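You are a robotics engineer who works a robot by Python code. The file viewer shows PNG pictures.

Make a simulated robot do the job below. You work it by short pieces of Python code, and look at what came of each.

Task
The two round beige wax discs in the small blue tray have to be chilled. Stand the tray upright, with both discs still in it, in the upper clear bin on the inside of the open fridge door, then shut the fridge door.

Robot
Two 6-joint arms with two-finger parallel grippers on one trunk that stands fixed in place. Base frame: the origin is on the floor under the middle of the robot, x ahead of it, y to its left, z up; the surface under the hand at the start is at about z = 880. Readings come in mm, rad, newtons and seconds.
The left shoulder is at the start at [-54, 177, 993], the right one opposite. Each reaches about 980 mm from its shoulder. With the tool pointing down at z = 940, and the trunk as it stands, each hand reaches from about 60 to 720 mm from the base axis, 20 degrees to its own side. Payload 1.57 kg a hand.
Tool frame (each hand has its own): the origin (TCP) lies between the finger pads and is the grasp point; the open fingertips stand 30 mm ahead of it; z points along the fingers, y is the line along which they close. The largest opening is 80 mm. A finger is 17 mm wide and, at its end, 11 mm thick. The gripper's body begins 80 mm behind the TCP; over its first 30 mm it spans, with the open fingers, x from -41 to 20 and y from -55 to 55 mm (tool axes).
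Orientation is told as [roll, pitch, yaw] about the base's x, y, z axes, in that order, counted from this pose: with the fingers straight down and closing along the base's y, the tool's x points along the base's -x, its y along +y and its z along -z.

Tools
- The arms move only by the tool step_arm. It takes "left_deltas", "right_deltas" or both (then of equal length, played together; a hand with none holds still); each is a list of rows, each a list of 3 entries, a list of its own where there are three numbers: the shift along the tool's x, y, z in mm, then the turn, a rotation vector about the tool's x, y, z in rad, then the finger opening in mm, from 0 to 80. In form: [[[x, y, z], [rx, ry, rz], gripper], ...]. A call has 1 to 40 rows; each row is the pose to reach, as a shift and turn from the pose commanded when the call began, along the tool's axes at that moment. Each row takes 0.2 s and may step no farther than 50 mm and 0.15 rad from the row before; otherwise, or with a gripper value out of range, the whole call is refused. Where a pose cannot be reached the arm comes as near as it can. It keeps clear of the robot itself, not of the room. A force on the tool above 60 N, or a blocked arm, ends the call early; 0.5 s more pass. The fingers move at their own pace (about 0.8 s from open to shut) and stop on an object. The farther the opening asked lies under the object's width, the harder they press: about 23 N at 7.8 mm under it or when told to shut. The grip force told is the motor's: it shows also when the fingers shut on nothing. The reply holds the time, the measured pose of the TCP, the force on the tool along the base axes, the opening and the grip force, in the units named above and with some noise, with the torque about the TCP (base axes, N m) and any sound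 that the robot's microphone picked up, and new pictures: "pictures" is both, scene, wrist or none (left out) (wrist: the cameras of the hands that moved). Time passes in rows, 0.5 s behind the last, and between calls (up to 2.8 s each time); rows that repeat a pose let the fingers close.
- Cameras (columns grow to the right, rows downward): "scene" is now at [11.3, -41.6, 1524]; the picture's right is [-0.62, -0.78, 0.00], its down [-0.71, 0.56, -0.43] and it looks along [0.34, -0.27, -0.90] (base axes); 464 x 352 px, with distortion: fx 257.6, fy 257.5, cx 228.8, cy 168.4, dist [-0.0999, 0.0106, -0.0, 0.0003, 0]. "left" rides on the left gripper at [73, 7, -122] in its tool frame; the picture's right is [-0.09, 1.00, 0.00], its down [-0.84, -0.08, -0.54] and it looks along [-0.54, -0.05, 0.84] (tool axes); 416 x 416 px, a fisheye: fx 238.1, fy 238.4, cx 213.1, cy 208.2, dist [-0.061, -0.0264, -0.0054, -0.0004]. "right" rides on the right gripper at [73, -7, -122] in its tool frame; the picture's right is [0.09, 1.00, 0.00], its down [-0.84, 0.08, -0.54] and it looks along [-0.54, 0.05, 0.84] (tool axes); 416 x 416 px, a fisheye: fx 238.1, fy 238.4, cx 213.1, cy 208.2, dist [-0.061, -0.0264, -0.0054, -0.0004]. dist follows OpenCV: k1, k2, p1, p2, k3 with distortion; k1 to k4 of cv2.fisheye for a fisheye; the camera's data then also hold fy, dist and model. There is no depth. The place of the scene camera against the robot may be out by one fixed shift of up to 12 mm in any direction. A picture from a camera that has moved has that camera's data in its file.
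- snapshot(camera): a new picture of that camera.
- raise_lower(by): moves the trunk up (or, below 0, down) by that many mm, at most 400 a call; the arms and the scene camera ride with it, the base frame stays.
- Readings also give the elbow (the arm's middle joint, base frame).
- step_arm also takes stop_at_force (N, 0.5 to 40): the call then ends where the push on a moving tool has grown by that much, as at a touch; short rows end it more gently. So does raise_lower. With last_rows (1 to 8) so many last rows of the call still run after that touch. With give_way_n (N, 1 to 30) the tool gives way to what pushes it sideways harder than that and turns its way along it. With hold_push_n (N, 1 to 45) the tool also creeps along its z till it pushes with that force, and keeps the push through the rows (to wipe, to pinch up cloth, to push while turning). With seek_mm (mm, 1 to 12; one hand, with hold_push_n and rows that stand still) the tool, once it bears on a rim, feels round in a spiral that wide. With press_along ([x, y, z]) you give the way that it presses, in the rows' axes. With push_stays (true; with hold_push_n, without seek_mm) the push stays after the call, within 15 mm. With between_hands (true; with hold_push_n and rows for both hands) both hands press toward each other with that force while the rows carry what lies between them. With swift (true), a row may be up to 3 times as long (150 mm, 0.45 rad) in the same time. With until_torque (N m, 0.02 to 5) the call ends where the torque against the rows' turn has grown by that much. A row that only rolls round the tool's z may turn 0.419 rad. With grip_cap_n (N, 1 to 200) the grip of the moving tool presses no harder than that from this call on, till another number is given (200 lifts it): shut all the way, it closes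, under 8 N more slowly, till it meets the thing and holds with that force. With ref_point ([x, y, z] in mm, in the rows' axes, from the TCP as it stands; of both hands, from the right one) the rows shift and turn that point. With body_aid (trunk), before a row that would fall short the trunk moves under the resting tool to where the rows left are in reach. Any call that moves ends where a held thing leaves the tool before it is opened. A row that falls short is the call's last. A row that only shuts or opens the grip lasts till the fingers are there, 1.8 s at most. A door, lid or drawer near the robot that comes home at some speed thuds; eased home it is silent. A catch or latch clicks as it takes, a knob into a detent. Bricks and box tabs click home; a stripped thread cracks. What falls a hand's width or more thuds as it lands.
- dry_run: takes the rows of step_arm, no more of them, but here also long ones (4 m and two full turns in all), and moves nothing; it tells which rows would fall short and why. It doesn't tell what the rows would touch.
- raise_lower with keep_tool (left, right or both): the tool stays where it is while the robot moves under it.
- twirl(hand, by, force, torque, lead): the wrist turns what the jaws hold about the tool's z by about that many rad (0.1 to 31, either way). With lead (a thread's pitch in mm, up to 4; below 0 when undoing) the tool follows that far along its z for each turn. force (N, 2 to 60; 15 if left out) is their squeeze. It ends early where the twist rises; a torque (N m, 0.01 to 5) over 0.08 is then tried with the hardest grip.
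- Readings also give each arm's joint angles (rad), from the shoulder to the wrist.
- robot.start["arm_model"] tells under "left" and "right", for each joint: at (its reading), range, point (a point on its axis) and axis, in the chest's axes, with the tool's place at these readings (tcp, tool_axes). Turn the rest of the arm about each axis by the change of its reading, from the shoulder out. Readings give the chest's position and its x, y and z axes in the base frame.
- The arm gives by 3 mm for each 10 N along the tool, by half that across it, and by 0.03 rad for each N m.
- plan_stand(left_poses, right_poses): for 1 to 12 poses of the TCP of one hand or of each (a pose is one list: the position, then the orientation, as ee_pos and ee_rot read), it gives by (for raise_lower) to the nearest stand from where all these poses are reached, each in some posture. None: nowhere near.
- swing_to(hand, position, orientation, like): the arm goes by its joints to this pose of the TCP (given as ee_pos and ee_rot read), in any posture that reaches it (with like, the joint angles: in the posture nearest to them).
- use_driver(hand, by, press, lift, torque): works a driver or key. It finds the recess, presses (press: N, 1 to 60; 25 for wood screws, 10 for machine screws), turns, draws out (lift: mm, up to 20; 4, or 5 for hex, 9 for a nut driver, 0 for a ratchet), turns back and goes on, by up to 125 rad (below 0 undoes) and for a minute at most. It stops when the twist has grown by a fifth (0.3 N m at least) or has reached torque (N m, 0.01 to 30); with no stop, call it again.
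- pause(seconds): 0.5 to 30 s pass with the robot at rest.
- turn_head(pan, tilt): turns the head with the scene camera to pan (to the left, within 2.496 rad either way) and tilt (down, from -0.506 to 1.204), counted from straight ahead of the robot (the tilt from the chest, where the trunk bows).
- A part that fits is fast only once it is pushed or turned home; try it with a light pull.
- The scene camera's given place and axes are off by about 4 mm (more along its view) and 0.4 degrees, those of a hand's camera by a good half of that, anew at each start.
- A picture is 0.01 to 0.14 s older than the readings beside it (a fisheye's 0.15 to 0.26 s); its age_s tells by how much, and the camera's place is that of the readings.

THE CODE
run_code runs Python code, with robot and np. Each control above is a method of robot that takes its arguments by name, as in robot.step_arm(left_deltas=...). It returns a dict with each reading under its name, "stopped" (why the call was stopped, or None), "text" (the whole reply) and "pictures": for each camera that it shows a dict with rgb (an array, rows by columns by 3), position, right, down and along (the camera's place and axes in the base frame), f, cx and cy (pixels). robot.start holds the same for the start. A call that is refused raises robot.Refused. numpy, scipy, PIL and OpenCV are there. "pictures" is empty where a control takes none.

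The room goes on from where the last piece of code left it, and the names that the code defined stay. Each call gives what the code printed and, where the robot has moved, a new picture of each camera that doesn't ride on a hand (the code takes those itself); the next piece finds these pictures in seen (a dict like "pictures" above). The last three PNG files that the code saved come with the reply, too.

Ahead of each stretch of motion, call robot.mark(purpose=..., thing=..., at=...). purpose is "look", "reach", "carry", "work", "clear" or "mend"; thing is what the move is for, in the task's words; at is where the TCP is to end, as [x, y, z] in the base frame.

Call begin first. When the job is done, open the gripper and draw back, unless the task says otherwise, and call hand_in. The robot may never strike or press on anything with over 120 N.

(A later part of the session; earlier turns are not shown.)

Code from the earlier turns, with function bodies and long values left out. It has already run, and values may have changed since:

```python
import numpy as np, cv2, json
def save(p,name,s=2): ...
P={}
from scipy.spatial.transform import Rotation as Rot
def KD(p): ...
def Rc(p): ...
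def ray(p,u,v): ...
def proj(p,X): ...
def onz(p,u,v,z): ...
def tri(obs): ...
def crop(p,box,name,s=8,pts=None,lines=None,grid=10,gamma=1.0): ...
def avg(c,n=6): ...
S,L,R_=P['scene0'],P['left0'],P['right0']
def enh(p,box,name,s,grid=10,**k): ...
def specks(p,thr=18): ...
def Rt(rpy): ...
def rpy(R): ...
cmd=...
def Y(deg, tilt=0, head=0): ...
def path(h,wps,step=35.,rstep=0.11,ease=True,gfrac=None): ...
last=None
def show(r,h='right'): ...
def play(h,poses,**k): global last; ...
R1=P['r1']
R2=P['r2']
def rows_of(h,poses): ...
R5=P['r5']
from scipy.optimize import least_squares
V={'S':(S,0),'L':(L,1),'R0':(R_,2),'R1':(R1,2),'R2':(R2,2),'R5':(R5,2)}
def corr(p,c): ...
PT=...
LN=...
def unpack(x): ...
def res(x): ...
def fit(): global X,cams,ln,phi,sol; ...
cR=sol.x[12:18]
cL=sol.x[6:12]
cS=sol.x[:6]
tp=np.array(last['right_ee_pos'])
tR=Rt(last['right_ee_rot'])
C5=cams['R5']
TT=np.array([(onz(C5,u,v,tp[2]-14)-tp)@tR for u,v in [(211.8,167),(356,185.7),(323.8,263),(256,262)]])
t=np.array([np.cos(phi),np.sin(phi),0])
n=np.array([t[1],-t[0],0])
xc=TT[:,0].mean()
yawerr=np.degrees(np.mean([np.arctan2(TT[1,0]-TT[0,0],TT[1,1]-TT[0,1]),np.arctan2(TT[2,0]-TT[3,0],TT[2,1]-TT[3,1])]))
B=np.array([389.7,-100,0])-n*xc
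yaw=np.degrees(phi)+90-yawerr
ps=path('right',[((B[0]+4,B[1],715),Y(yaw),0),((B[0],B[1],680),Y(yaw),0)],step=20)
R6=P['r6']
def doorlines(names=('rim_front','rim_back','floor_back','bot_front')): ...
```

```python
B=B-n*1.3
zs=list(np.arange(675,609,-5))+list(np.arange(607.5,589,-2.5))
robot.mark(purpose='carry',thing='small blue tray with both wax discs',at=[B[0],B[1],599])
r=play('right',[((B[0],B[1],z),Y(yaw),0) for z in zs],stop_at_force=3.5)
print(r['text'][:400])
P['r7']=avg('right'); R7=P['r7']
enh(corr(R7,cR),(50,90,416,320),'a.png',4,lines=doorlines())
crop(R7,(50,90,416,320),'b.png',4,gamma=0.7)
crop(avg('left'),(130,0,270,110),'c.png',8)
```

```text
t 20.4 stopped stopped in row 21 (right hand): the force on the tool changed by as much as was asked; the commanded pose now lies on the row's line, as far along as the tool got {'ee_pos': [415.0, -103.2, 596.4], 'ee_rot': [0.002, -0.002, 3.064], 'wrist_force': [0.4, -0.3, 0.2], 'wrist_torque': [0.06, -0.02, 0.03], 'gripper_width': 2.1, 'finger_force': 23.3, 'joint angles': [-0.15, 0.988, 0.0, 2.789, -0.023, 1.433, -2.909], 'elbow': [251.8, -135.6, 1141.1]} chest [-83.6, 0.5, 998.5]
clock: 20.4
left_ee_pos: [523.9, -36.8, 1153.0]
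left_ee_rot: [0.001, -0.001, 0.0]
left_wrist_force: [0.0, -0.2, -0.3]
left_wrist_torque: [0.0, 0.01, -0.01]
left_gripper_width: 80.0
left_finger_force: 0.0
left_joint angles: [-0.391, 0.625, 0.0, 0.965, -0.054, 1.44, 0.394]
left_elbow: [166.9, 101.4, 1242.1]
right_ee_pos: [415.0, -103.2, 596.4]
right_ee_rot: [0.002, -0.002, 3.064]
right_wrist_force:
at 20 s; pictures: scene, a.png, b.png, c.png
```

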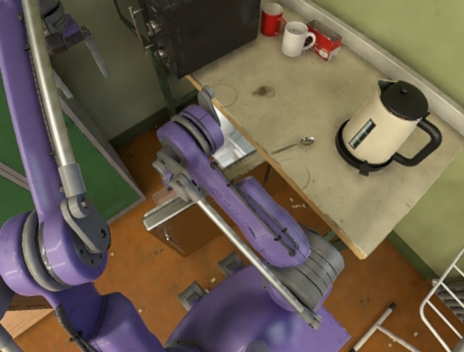

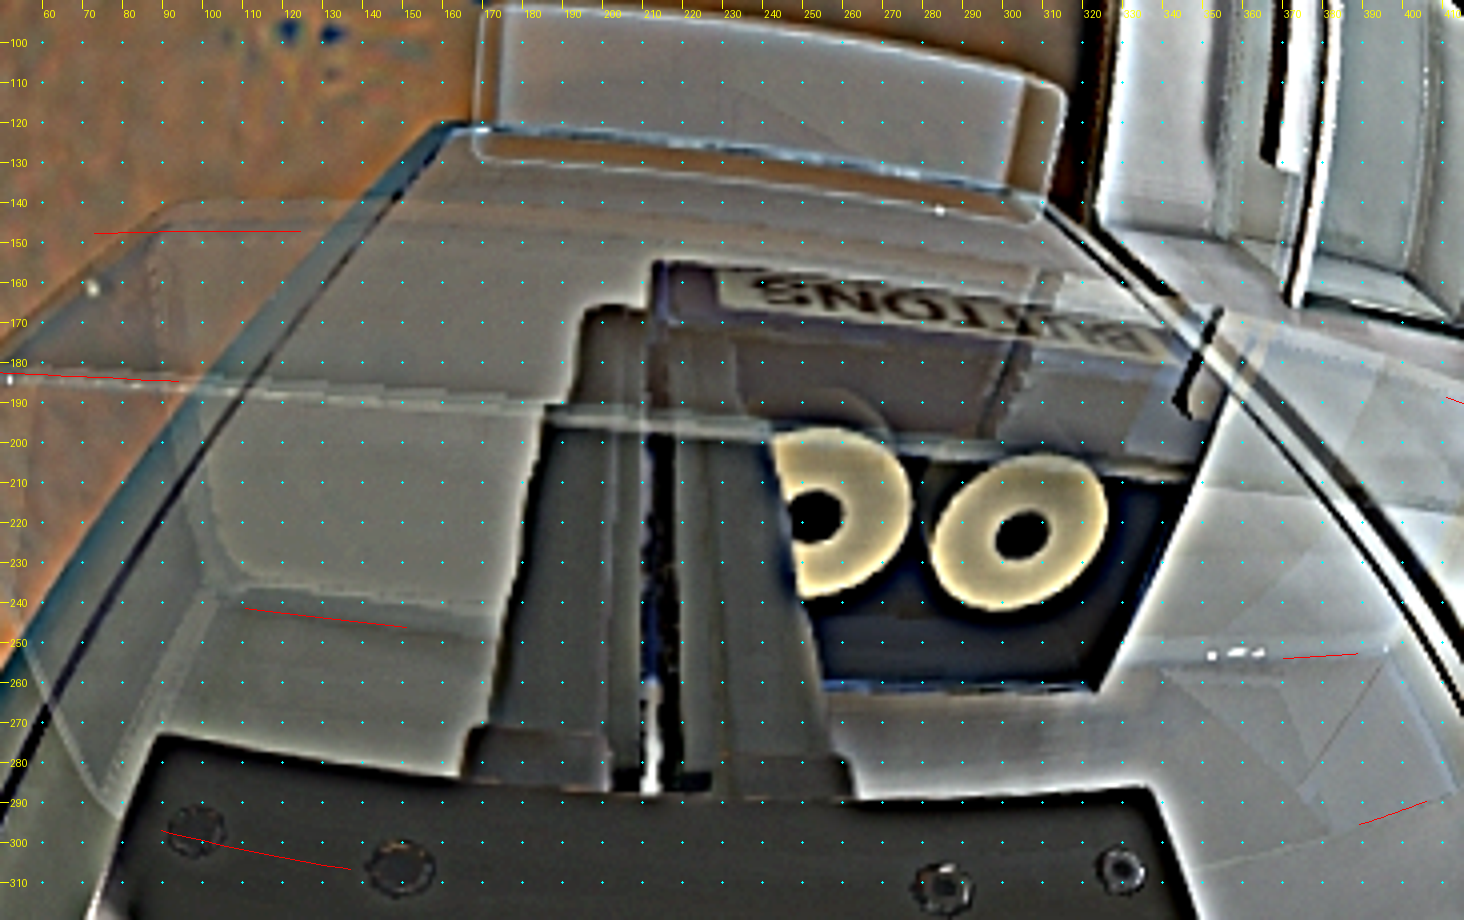

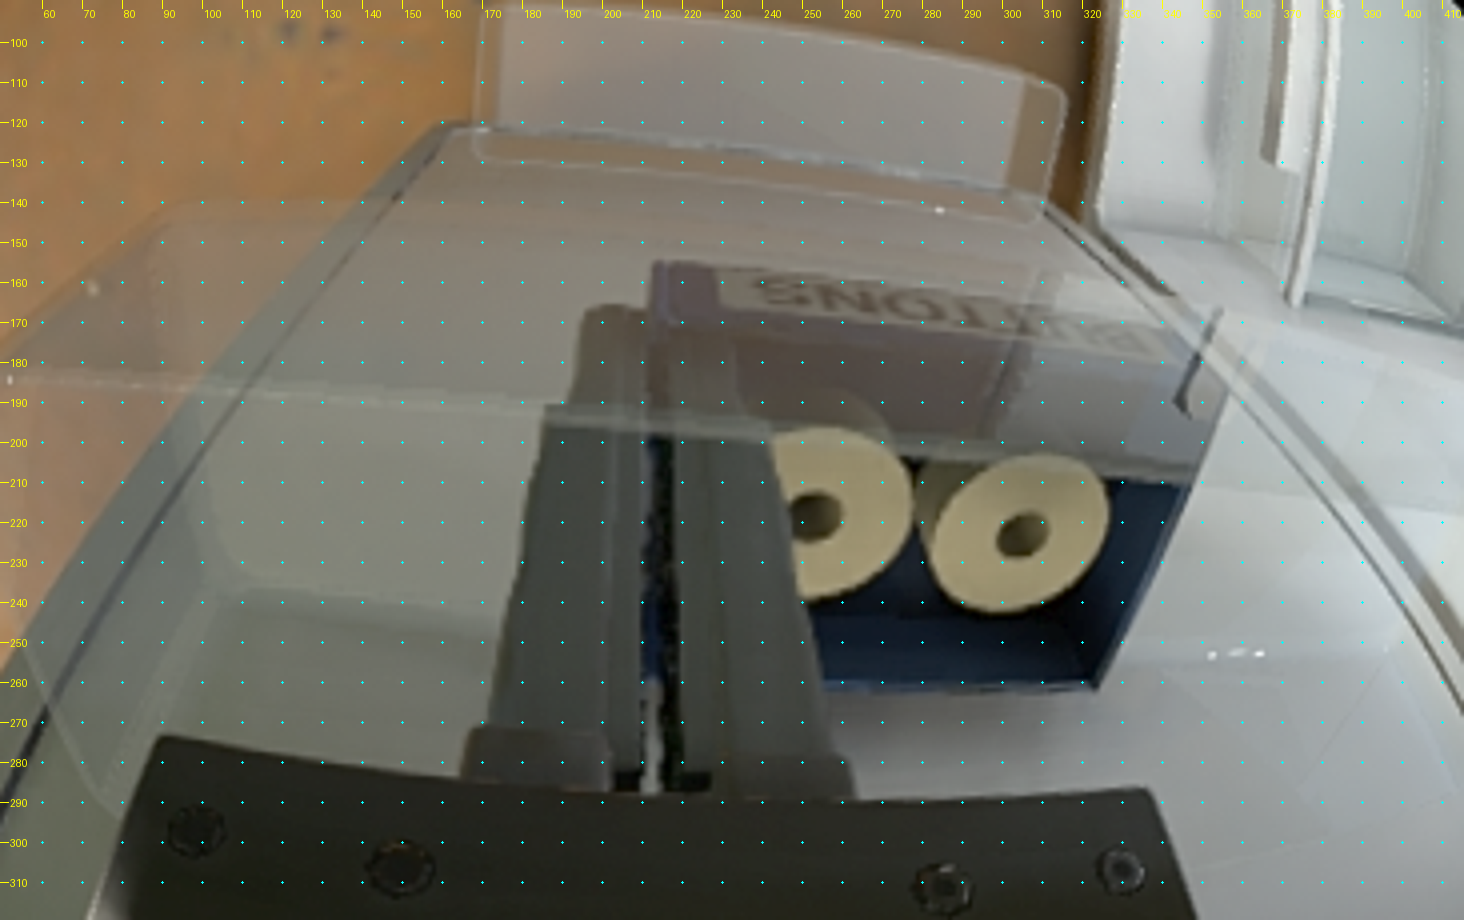

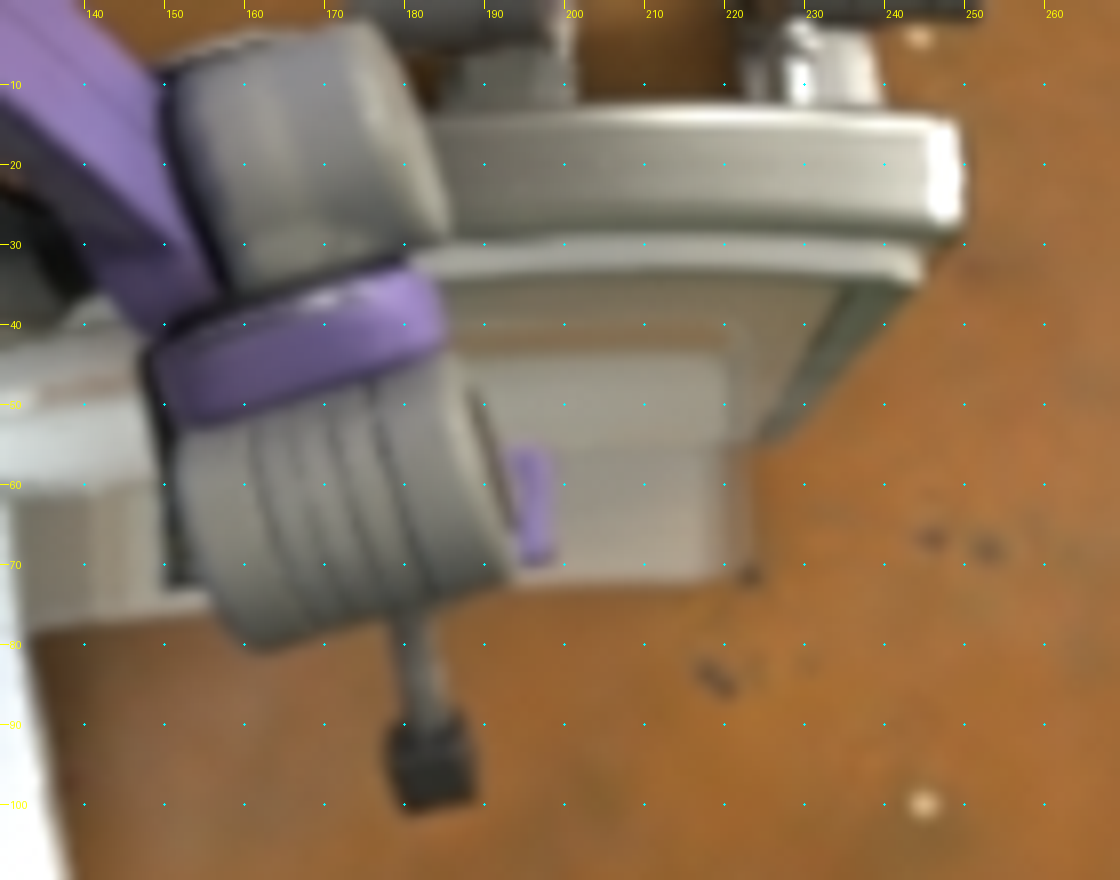

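```python
p0,Q0,_=cmd['right']
top=np.array([405,-103,770.])
robot.mark(purpose='clear',thing='small blue tray',at=top.tolist())
cmd['right'][2]=13
ps=[(p0,Q0,13)]+path('right',[(p0+[0,0,45],Q0,13),(p0+[0,0,120],Q0,13),(top,Y(173),13)],step=24)
r=play('right',ps)
P['r8']=avg('right'); R8=P['r8']
crop(R8,(0,0,416,320),'a.png',3,gamma=0.7)
crop(avg('scene'),(130,130,250,240),'b.png',8)
C5=cams['R5']
print('hinge side top',[onz(C5,u,v,751).round(0) for u,v in [(414,267),(404,289.5)]])
print('fridge bottom front edge',[onz(C5,u,v,50).round(0) for u,v in [(307,31.5),(307.5,80),(306,126)]],[onz(cams['L'],u,v,50).round(0) for u,v in [(142,131.5),(132,80),(130,62)]])
```

```text
t 23.2 stopped None {'ee_pos': [404.7, -102.8, 770.3], 'ee_rot': [-0.004, 0.0, 3.019], 'wrist_force': [-0.3, -0.4, 0.6], 'wrist_torque': [0.03, 0.02, 0.03], 'gripper_width': 13.1, 'finger_force': 0.1, 'joint angles': [-0.159, 0.476, 0.0, 2.443, -0.019, 1.429, -2.859], 'elbow': [143.0, -152.6, 1274.2]} chest [-83.5, 0.5, 998.5]
hinge side top [array([ 307., -400.,  751.]), array([ 249., -421.,  751.])]
fridge bottom front edge [array([ 724., -444.,   50.]), array([ 508., -444.,   50.]), array([ 323., -452.,   50.])] [array([ 713., -445.,   50.]), array([ 409., -455.,   50.]), array([ 299., -454.,   50.])]
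at 23 s; pictures: scene, a.png, b.png
```

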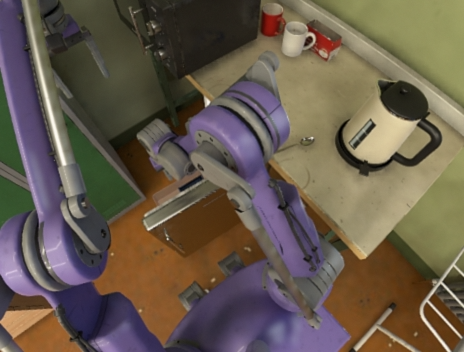

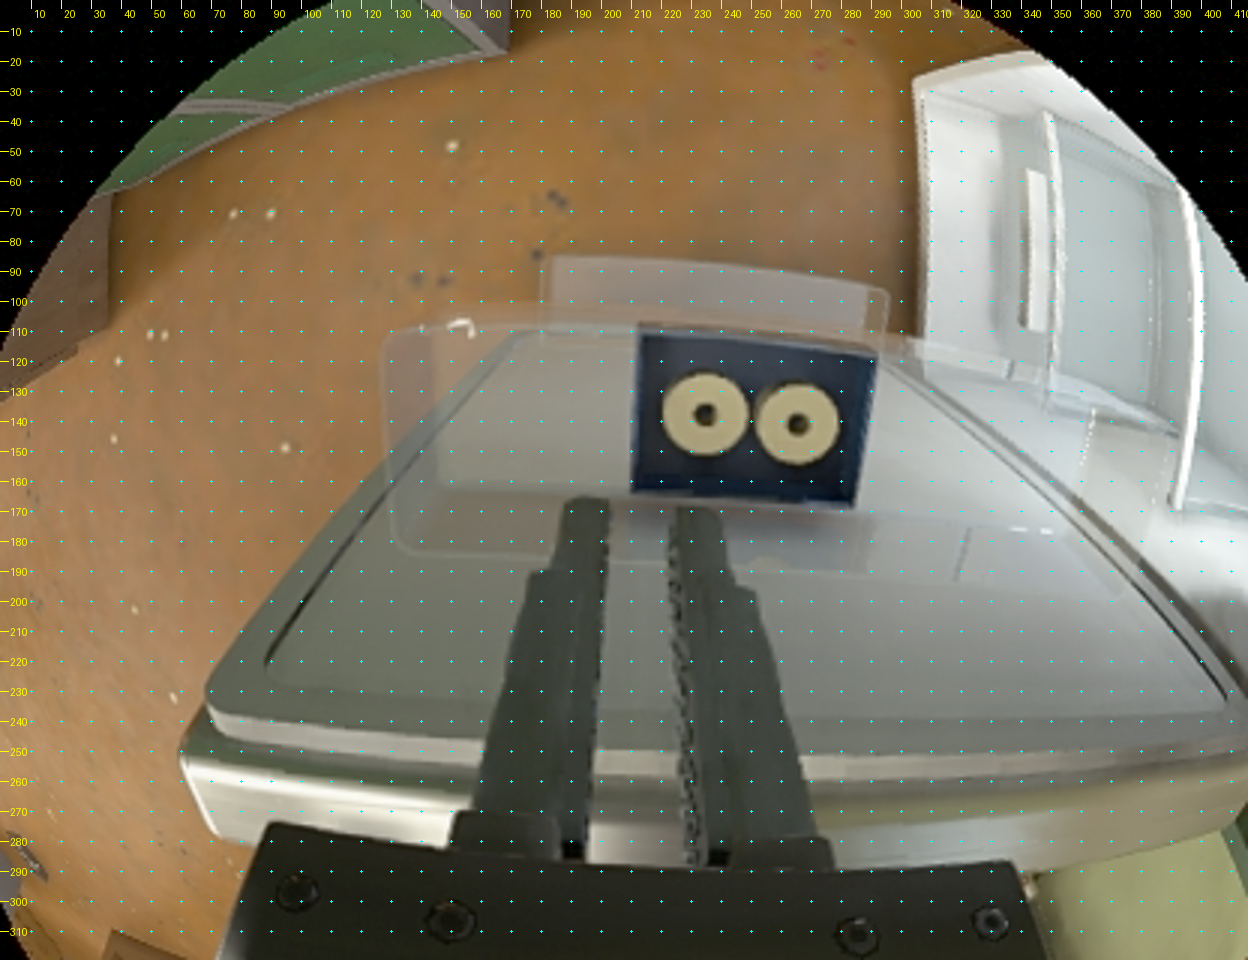

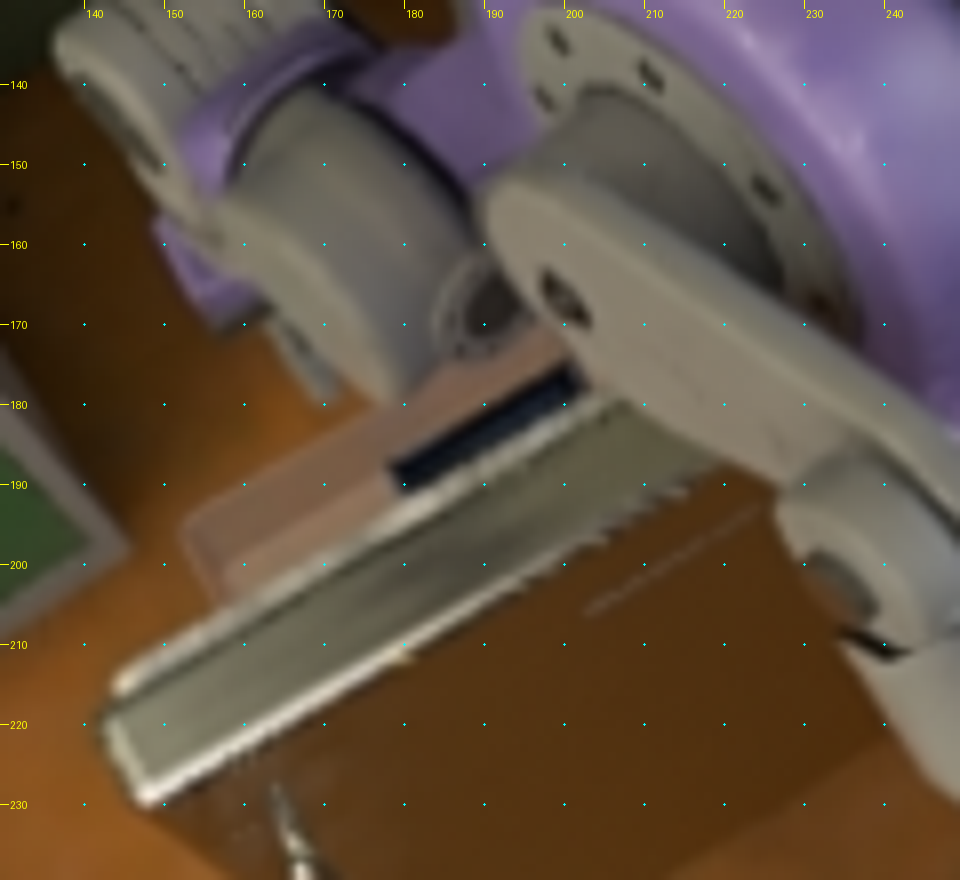

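```python
H=np.array([259,-400,0.]); FO=4.6
def push_pose(th,gap=0,rad=295,ztip=None):
    s=np.clip((82-th)/(82-12),0,1); al=52*s; yw=168-10*s
    Q=Y(yw,al,th-90); a=np.radians(th); tt=np.array([np.cos(a),np.sin(a),0]); m=np.array([-np.sin(a),np.cos(a),0])
    sup=8.5*abs(Q[:,0]@m)+10.5*abs(Q[:,1]@m)
    tip=H+rad*tt+(FO+sup+gap)*m; tip[2]=700 if ztip is None else ztip
    return tip-30*Q[:,2],Q,0
pa,Qa,_=push_pose(85,gap=16)
print(pa)
over=path('right',[((385,-103,803),Y(172),8),((320,-104,815),Y(170),0),((262,-104,803),Y(168),0),(pa+[-3,0,30],Qa,0),(pa,Qa,0)],step=22)
ths=np.r_[87.3,86.2,85,83.7,82.2,80.3,78,np.arange(75,17,-3),15.5,13.5,12,11,10.4]
arc=[push_pose(th) for th in ths]
fin=[push_pose(th) for th in np.arange(9.6,-1.6,-0.7)]
print(len(over),len(arc),len(fin))
for p,Q,_ in over: print(p.round(),end=' ')
print(robot.dry_run(right_deltas=rows_of('right',over[::2]+[over[-1]]+arc[::2]+fin[::4]+[fin[-1]]))['text'])
body=np.array([(x,y,z) for x in (-41,20) for y in (-55,55) for z in (-80,-130)]+[(x,y,z) for x in (55,100) for y in (-27,13) for z in (-105,-155)]+[(x,y,z) for x in (-50,50) for y in (-50,50) for z in (-170,-270)],float)
for th in (60,40,20,10,0):
    p,Q,_=push_pose(th); W=p+body@Q.T
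    print(th,p.round(),'counter',round(min(np.hypot(max(w[1]+345,0),max(w[2]-882,848-w[2],0)) for w in W)),'oven',round(min(np.linalg.norm([max(620-w[0],0),max(w[1]+260,0),max(882-w[2],0)]) for w in W)))
```

```text
[ 254.51003628 -103.480327    730.        ]
13 32 16
[ 402. -103.  778.] [ 395. -103.  792.] [ 382. -103.  804.] [ 362. -103.  810.] [ 339. -104.  814.] [ 316. -104.  815.] [ 291. -104.  812.] [ 269. -104.  807.] [ 259. -104.  798.] [ 253. -104.  775.] [ 252. -103.  752.] [ 253. -103.  737.] [ 255. -103.  730.] every row is in reach
60 [ 386. -133.  729.] counter 169 oven 201
40 [ 465. -187.  726.] counter 140 oven 136
20 [ 524. -266.  721.] counter 96 oven 66
10 [ 543. -313.  718.] counter 67 oven 48
0 [ 554. -364.  718.] counter 35 oven 29
at 23 s; pictures: scene
```

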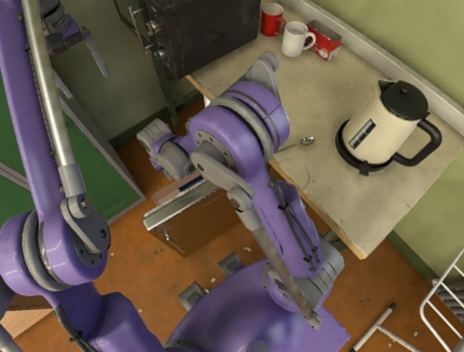

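```python
robot.mark(purpose='reach',thing='fridge door',at=pa.tolist())
r=play('right',over)
if not r['stopped'] and np.linalg.norm(r['right_wrist_force'])<4 and np.linalg.norm(np.array(r['right_ee_pos'])-pa)<8:
    robot.mark(purpose='work',thing='fridge door',at=push_pose(1)[0].tolist())
    r=play('right',arc)
P['r9']=avg('right',4); P['l9']=avg('left',4); P['s9']=avg('scene',4)
crop(P['r9'],(0,0,416,330),'a.png',3,gamma=0.7,grid=20)
crop(P['l9'],(20,0,240,220),'b.png',5,grid=20)
crop(P['s9'],(150,50,310,220),'c.png',6,gamma=0.7)
```

```text
t 26.2 stopped None {'ee_pos': [255.1, -103.5, 730.3], 'ee_rot': [0.0, 0.003, 2.931], 'wrist_force': [0.5, -0.3, -0.1], 'wrist_torque': [-0.03, 0.04, 0.01], 'gripper_width': 0.0, 'finger_force': 17.2, 'joint angles': [-0.232, 0.445, 0.0, 2.911, -0.035, 1.431, -2.697], 'elbow': [131.6, -144.6, 1277.3]} chest [-83.4, 0.5, 998.6]
t 32.9 stopped None {'ee_pos': [544.0, -309.7, 719.9], 'ee_rot': [0.817, 0.438, 2.949], 'wrist_force': [1.1, 1.8, 0.1], 'wrist_torque': [0.02, 0.0, 0.04], 'gripper_width': 0.0, 'finger_force': 17.5, 'joint angles': [-0.063, 0.974, 0.0, 2.475, -0.923, 1.388, -2.534], 'elbow': [252.9, -157.7, 1143.7]} chest [-83.4, 0.6, 998.6]
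at 33 s; pictures: scene, a.png, b.png, c.png
```

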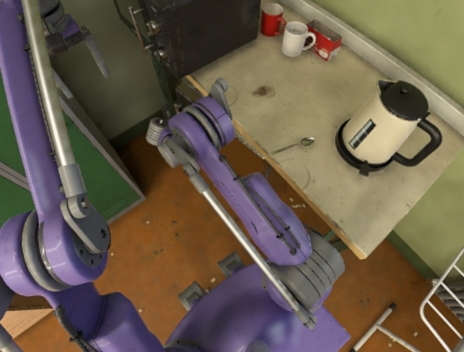

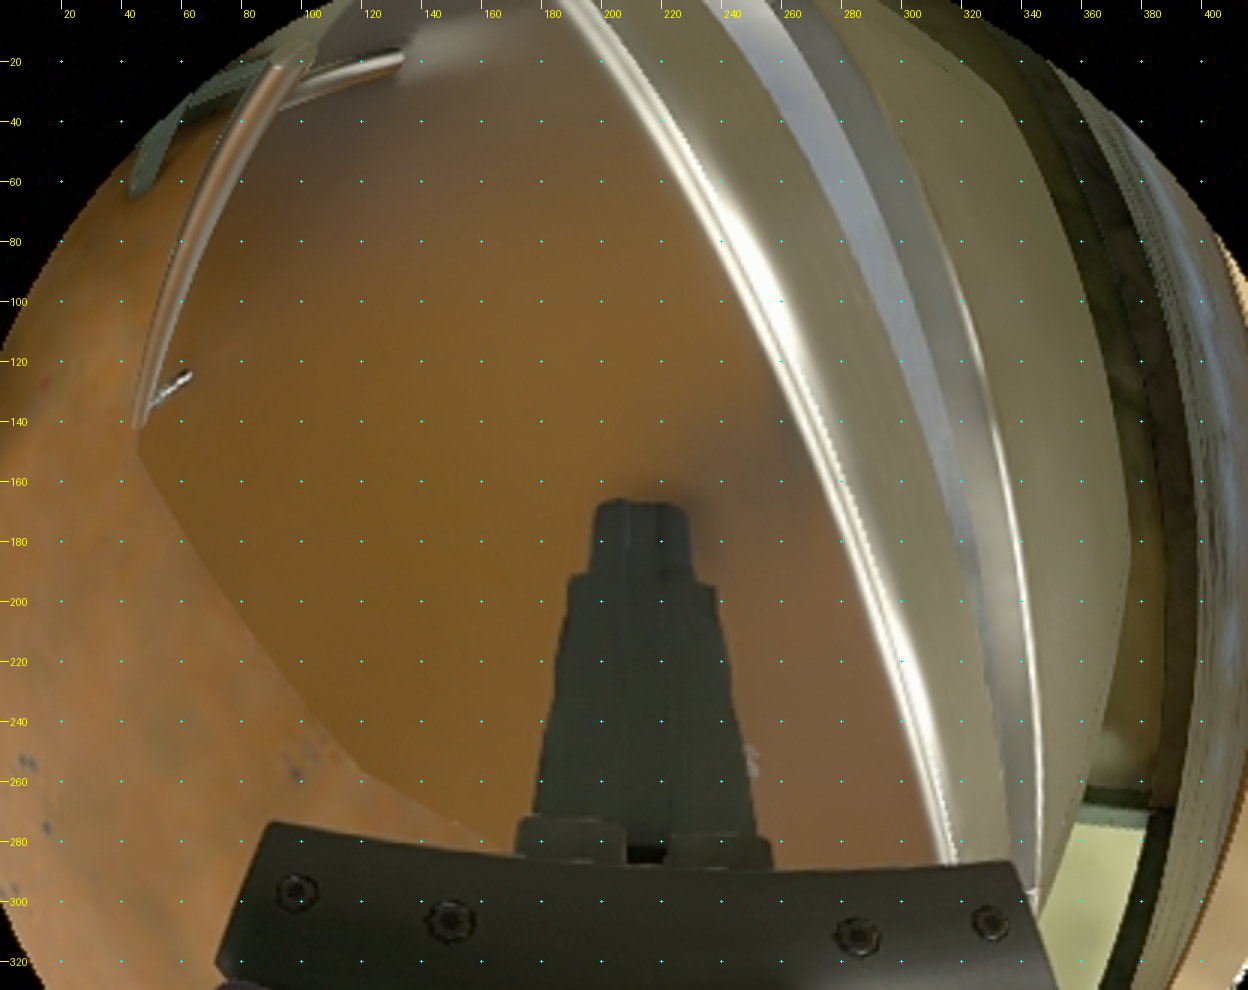

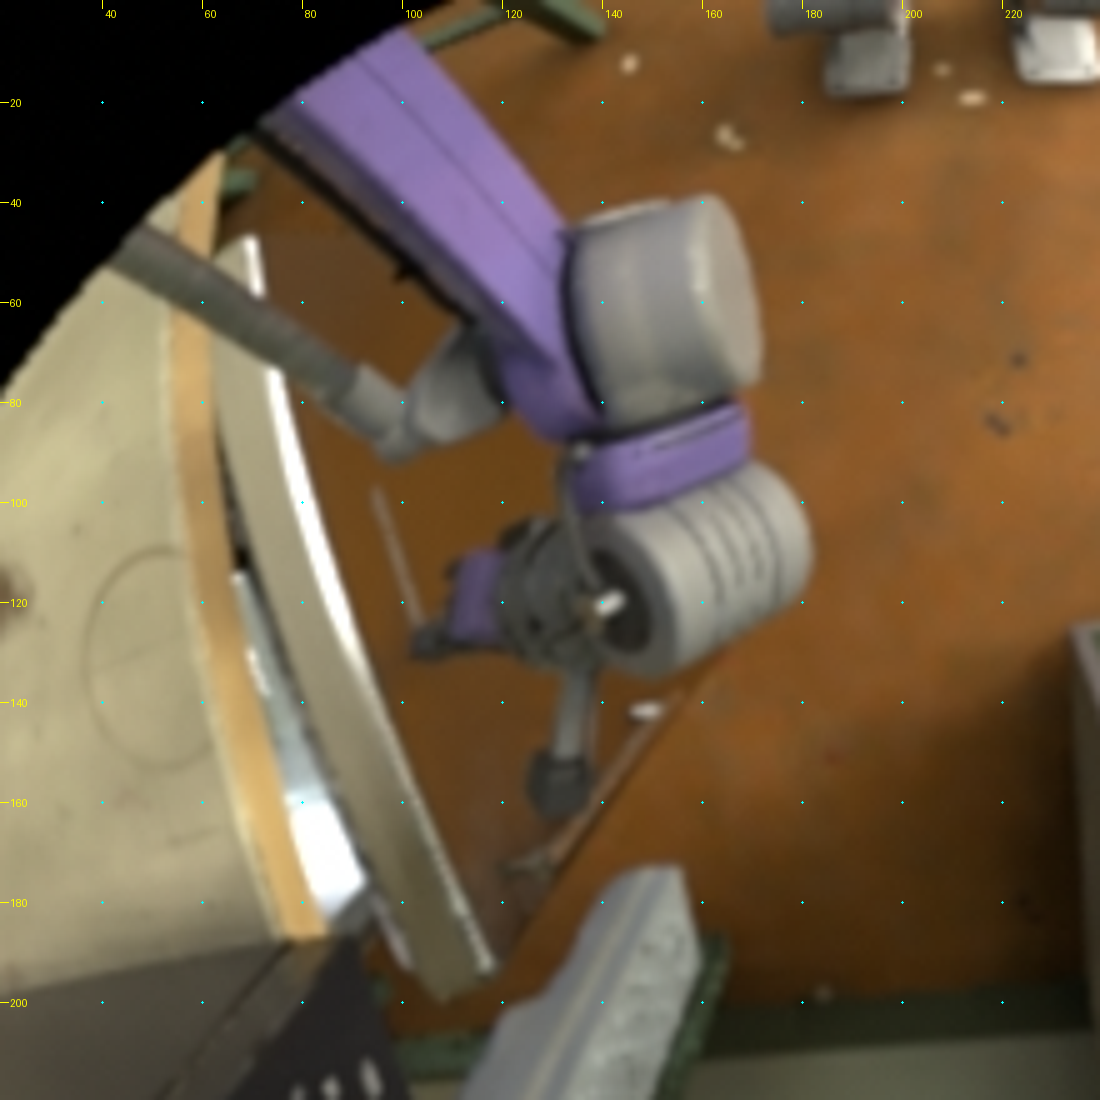

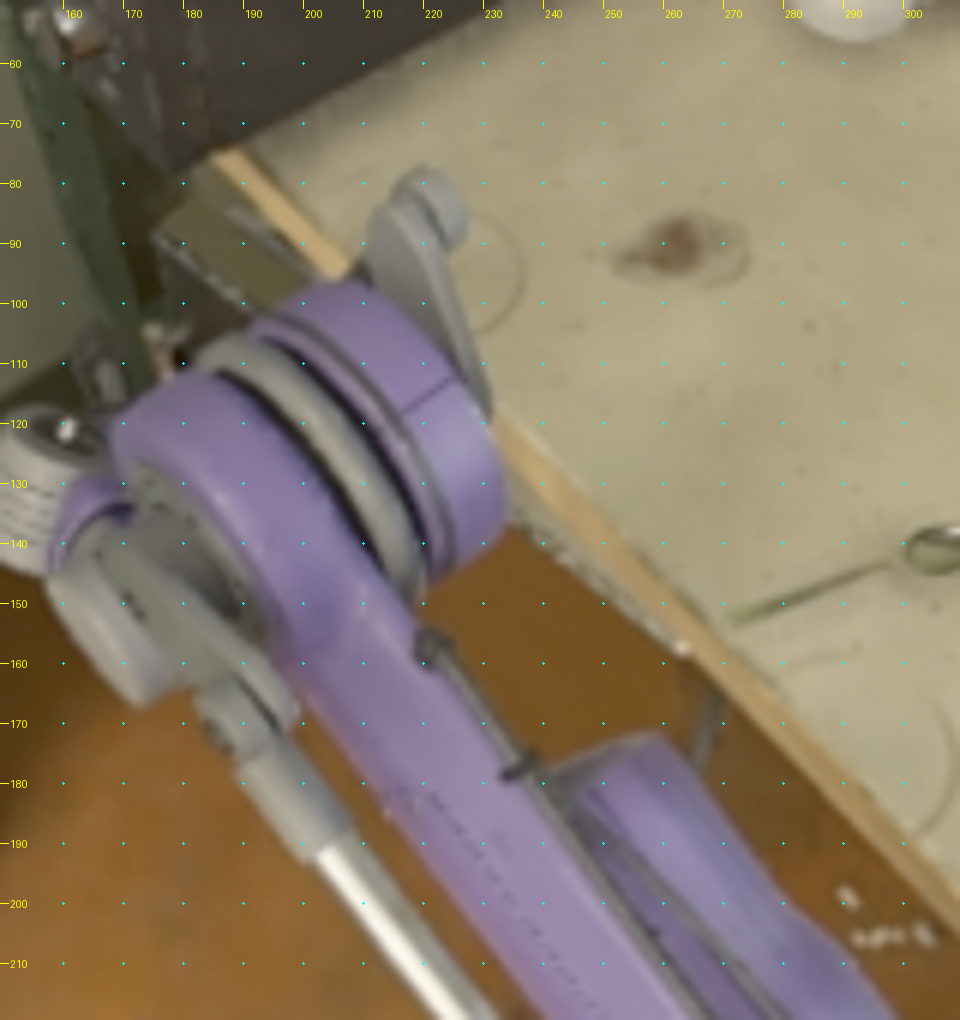

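```python
L9=corr(P['l9'],cL); S9=corr(P['s9'],cS); R9=corr(P['r9'],cR)
print('lever',tri([(L9,98,88),(S9,220,83)]))
a,b=onz(L9,71,47,752),onz(L9,119.5,194,752); print(a,b,np.degrees(np.arctan2(*(b-a)[[1,0]])))
print(tri([(L9,71,47),(S9,263.5,158.5)]),tri([(L9,119.5,194),(S9,174.5,88)]))
print('door edge',[onz(R9,u,v,750).round(0) for u,v in [(193,3),(250,95),(290,200),(316,285)]])
print('fridge edge',[onz(R9,u,v,752).round(0) for u,v in [(295,45),(325,120),(340,200),(345,280)]])
print('counter under edge',[onz(R9,u,v,852).round(0) for u,v in [(410,90),(405,300)]])
```

```text
lever (array([ 433.1, -269.1,  974.2]), [[-41.7, 13.9], [-18.8, 18.5]])
[ 269.19632384 -379.26165836  752.        ] [ 720.69839031 -309.90289142  752.        ] 8.73338221128492
(array([ 265.8, -387.7,  741.8]), [[-0.5, 0.3], [-0.2, 0.4]]) (array([ 725.5, -316.3,  747.1]), [[-1.0, 0.9], [-0.3, 0.9]])
door edge [array([ 661., -328.,  750.]), array([ 592., -340.,  750.]), array([ 520., -348.,  750.]), array([ 415., -367.,  750.])]
fridge edge [array([ 633., -456.,  752.]), array([ 548., -464.,  752.]), array([ 456., -461.,  752.]), array([ 313., -468.,  752.])]
counter under edge [array([ 583., -375.,  852.]), array([ 421., -357.,  852.])]
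at 33 s; pictures: none, as the robot has not moved
```

```python
fin=[push_pose(th) for th in np.r_[np.arange(9.5,2.2,-0.9),np.arange(1.7,-2.1,-0.5)]]
robot.mark(purpose='work',thing='fridge door',at=push_pose(0.5)[0].tolist())
r=play('right',fin,stop_at_force=9)
print(r['text'][-500:])
P['r10']=avg('right',4); P['l10']=avg('left',4)
crop(P['r10'],(0,0,416,330),'a.png',3,gamma=0.7,grid=20)
crop(P['l10'],(20,0,240,220),'b.png',5,grid=20)
```

```text
t 35.6 stopped stopped in row 11 (right hand): the force on the tool changed by as much as was asked; the commanded pose now lies on the row's line, as far along as the tool got {'ee_pos': [552.3, -348.9, 719.0], 'ee_rot': [0.857, 0.329, 2.906], 'wrist_force': [0.4, 1.0, -0.1], 'wrist_torque': [-0.01, 0.03, -0.01], 'gripper_width': 0.0, 'finger_force': 18.0, 'joint angles': [0.0, 1.028, 0.0, 2.379, -0.911, 1.457, -2.628], 'elbow': [262.0, -177.8, 1127.7]} chest [-83.4, 0.8, 998.5]
heard: click
79, -0.911, 1.457, -2.628]
right_elbow: [262.0, -177.8, 1127.7]
right joints allow a turn about the tool's z of: [5.585, -0.349]
trunk travel left (down, up): [-276.0, 52.0]
chest position: [-83.4, 0.8, 998.5]
chest axes: [[0.99, -0.0001, -0.1414], [0.0, 1.0, -0.0003], [0.1414, 0.0003, 0.99]]
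head pan, tilt: [-0.67, 1.127]
heard: click
stopped in row 11 (right hand): the force on the tool changed by as much as was asked; the commanded pose now lies on the row's line, as far along as the tool got
at 36 s; pictures: scene, a.png, b.png
```

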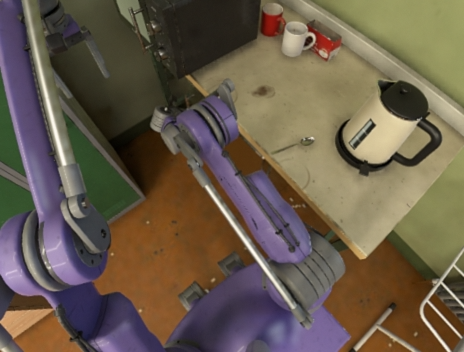

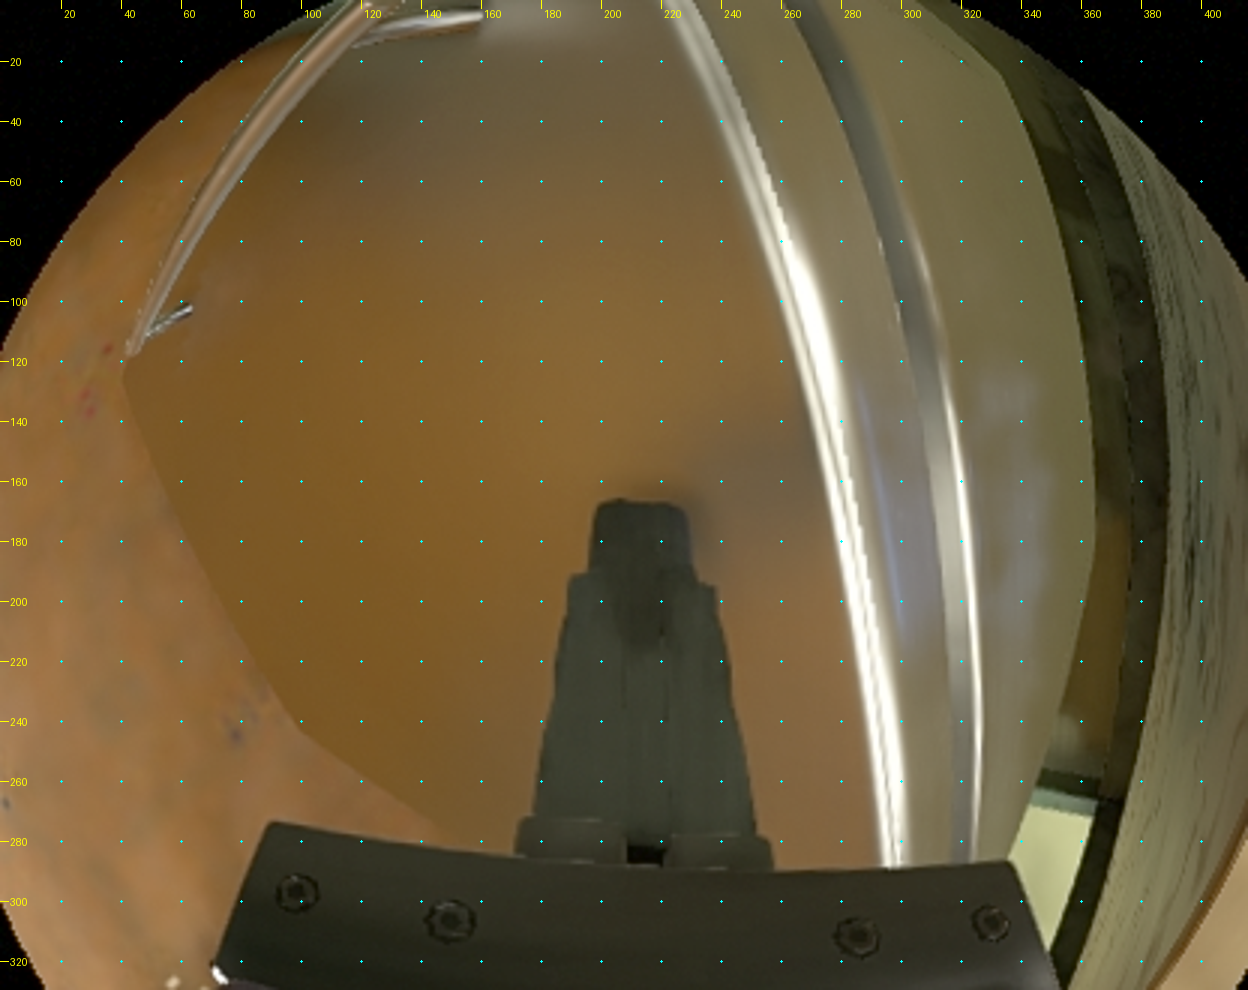

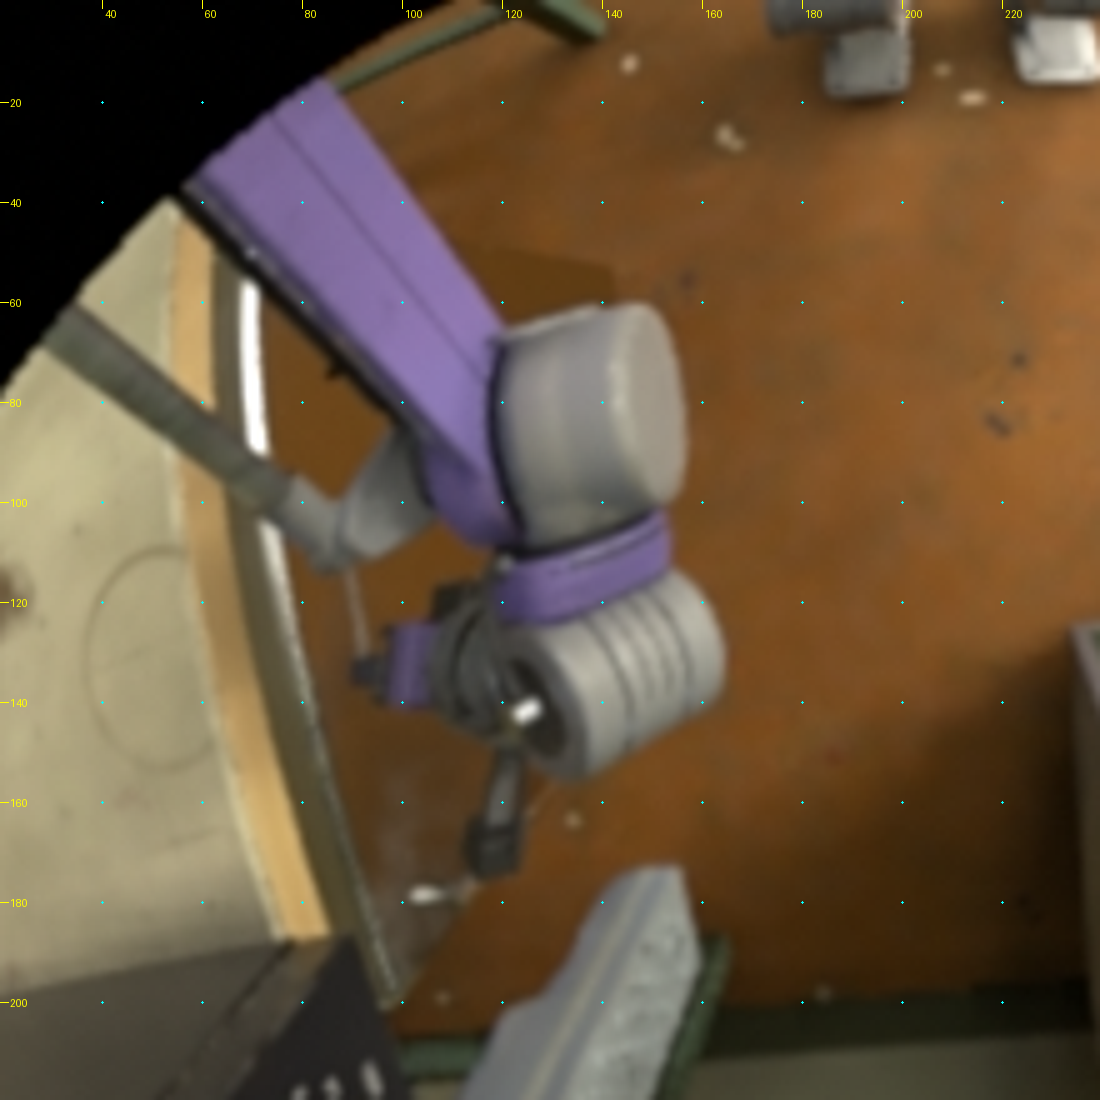

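```python
R10=corr(P['r10'],cR)
de=np.array([onz(R10,u,v,750) for u,v in [(227,3),(265,95),(286,200),(297,285)]]); fe=np.array([onz(R10,u,v,750) for u,v in [(276,3),(308,90),(323,200),(325,280)]])
print(de.round(0),fe.round(0),np.degrees(np.polyfit(de[:,0],de[:,1],1)[0]),np.degrees(np.polyfit(fe[:,0],fe[:,1],1)[0]))
p0,Q0,_=cmd['right']
end=np.array([505,-215,800.])
robot.mark(purpose='clear',thing='fridge door',at=end.tolist())
ps=path('right',[(p0+[-6,45,12],Q0,5),(end,Y(158,30,-90),80)],step=25)
d=robot.dry_run(right_deltas=rows_of('right',ps)); print(d['text'])
if 'every row' in d['text']: r=play('right',ps)
P['r11']=avg('right',4); P['l11']=avg('left',4); P['s11']=avg('scene',4)
save(P['r11'],'a.png',2.5); crop(P['l11'],(20,0,240,220),'b.png',5,grid=20); save(P['s11'],'c.png',2.5)
```

```text
[[ 665. -385.  750.]
 [ 601. -387.  750.]
 [ 532. -384.  750.]
 [ 439. -384.  750.]] [[ 687. -478.  750.]
 [ 590. -473.  750.]
 [ 478. -466.  750.]
 [ 333. -475.  750.]] -0.4157607945126815 -0.6094886318795899
every row is in reach
t 37.9 stopped None {'ee_pos': [506.6, -213.5, 799.8], 'ee_rot': [0.497, 0.182, 2.803], 'wrist_force': [0.3, 0.0, -0.7], 'wrist_torque': [0.0, 0.0, -0.02], 'gripper_width': 80.1, 'finger_force': 0.0, 'joint angles': [-0.131, 0.661, 0.0, 2.232, -0.539, 1.522, -2.573], 'elbow': [188.8, -148.5, 1230.2]} chest [-83.4, 0.5, 998.5]
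at 38 s; pictures: scene, a.png, b.png, c.png
```

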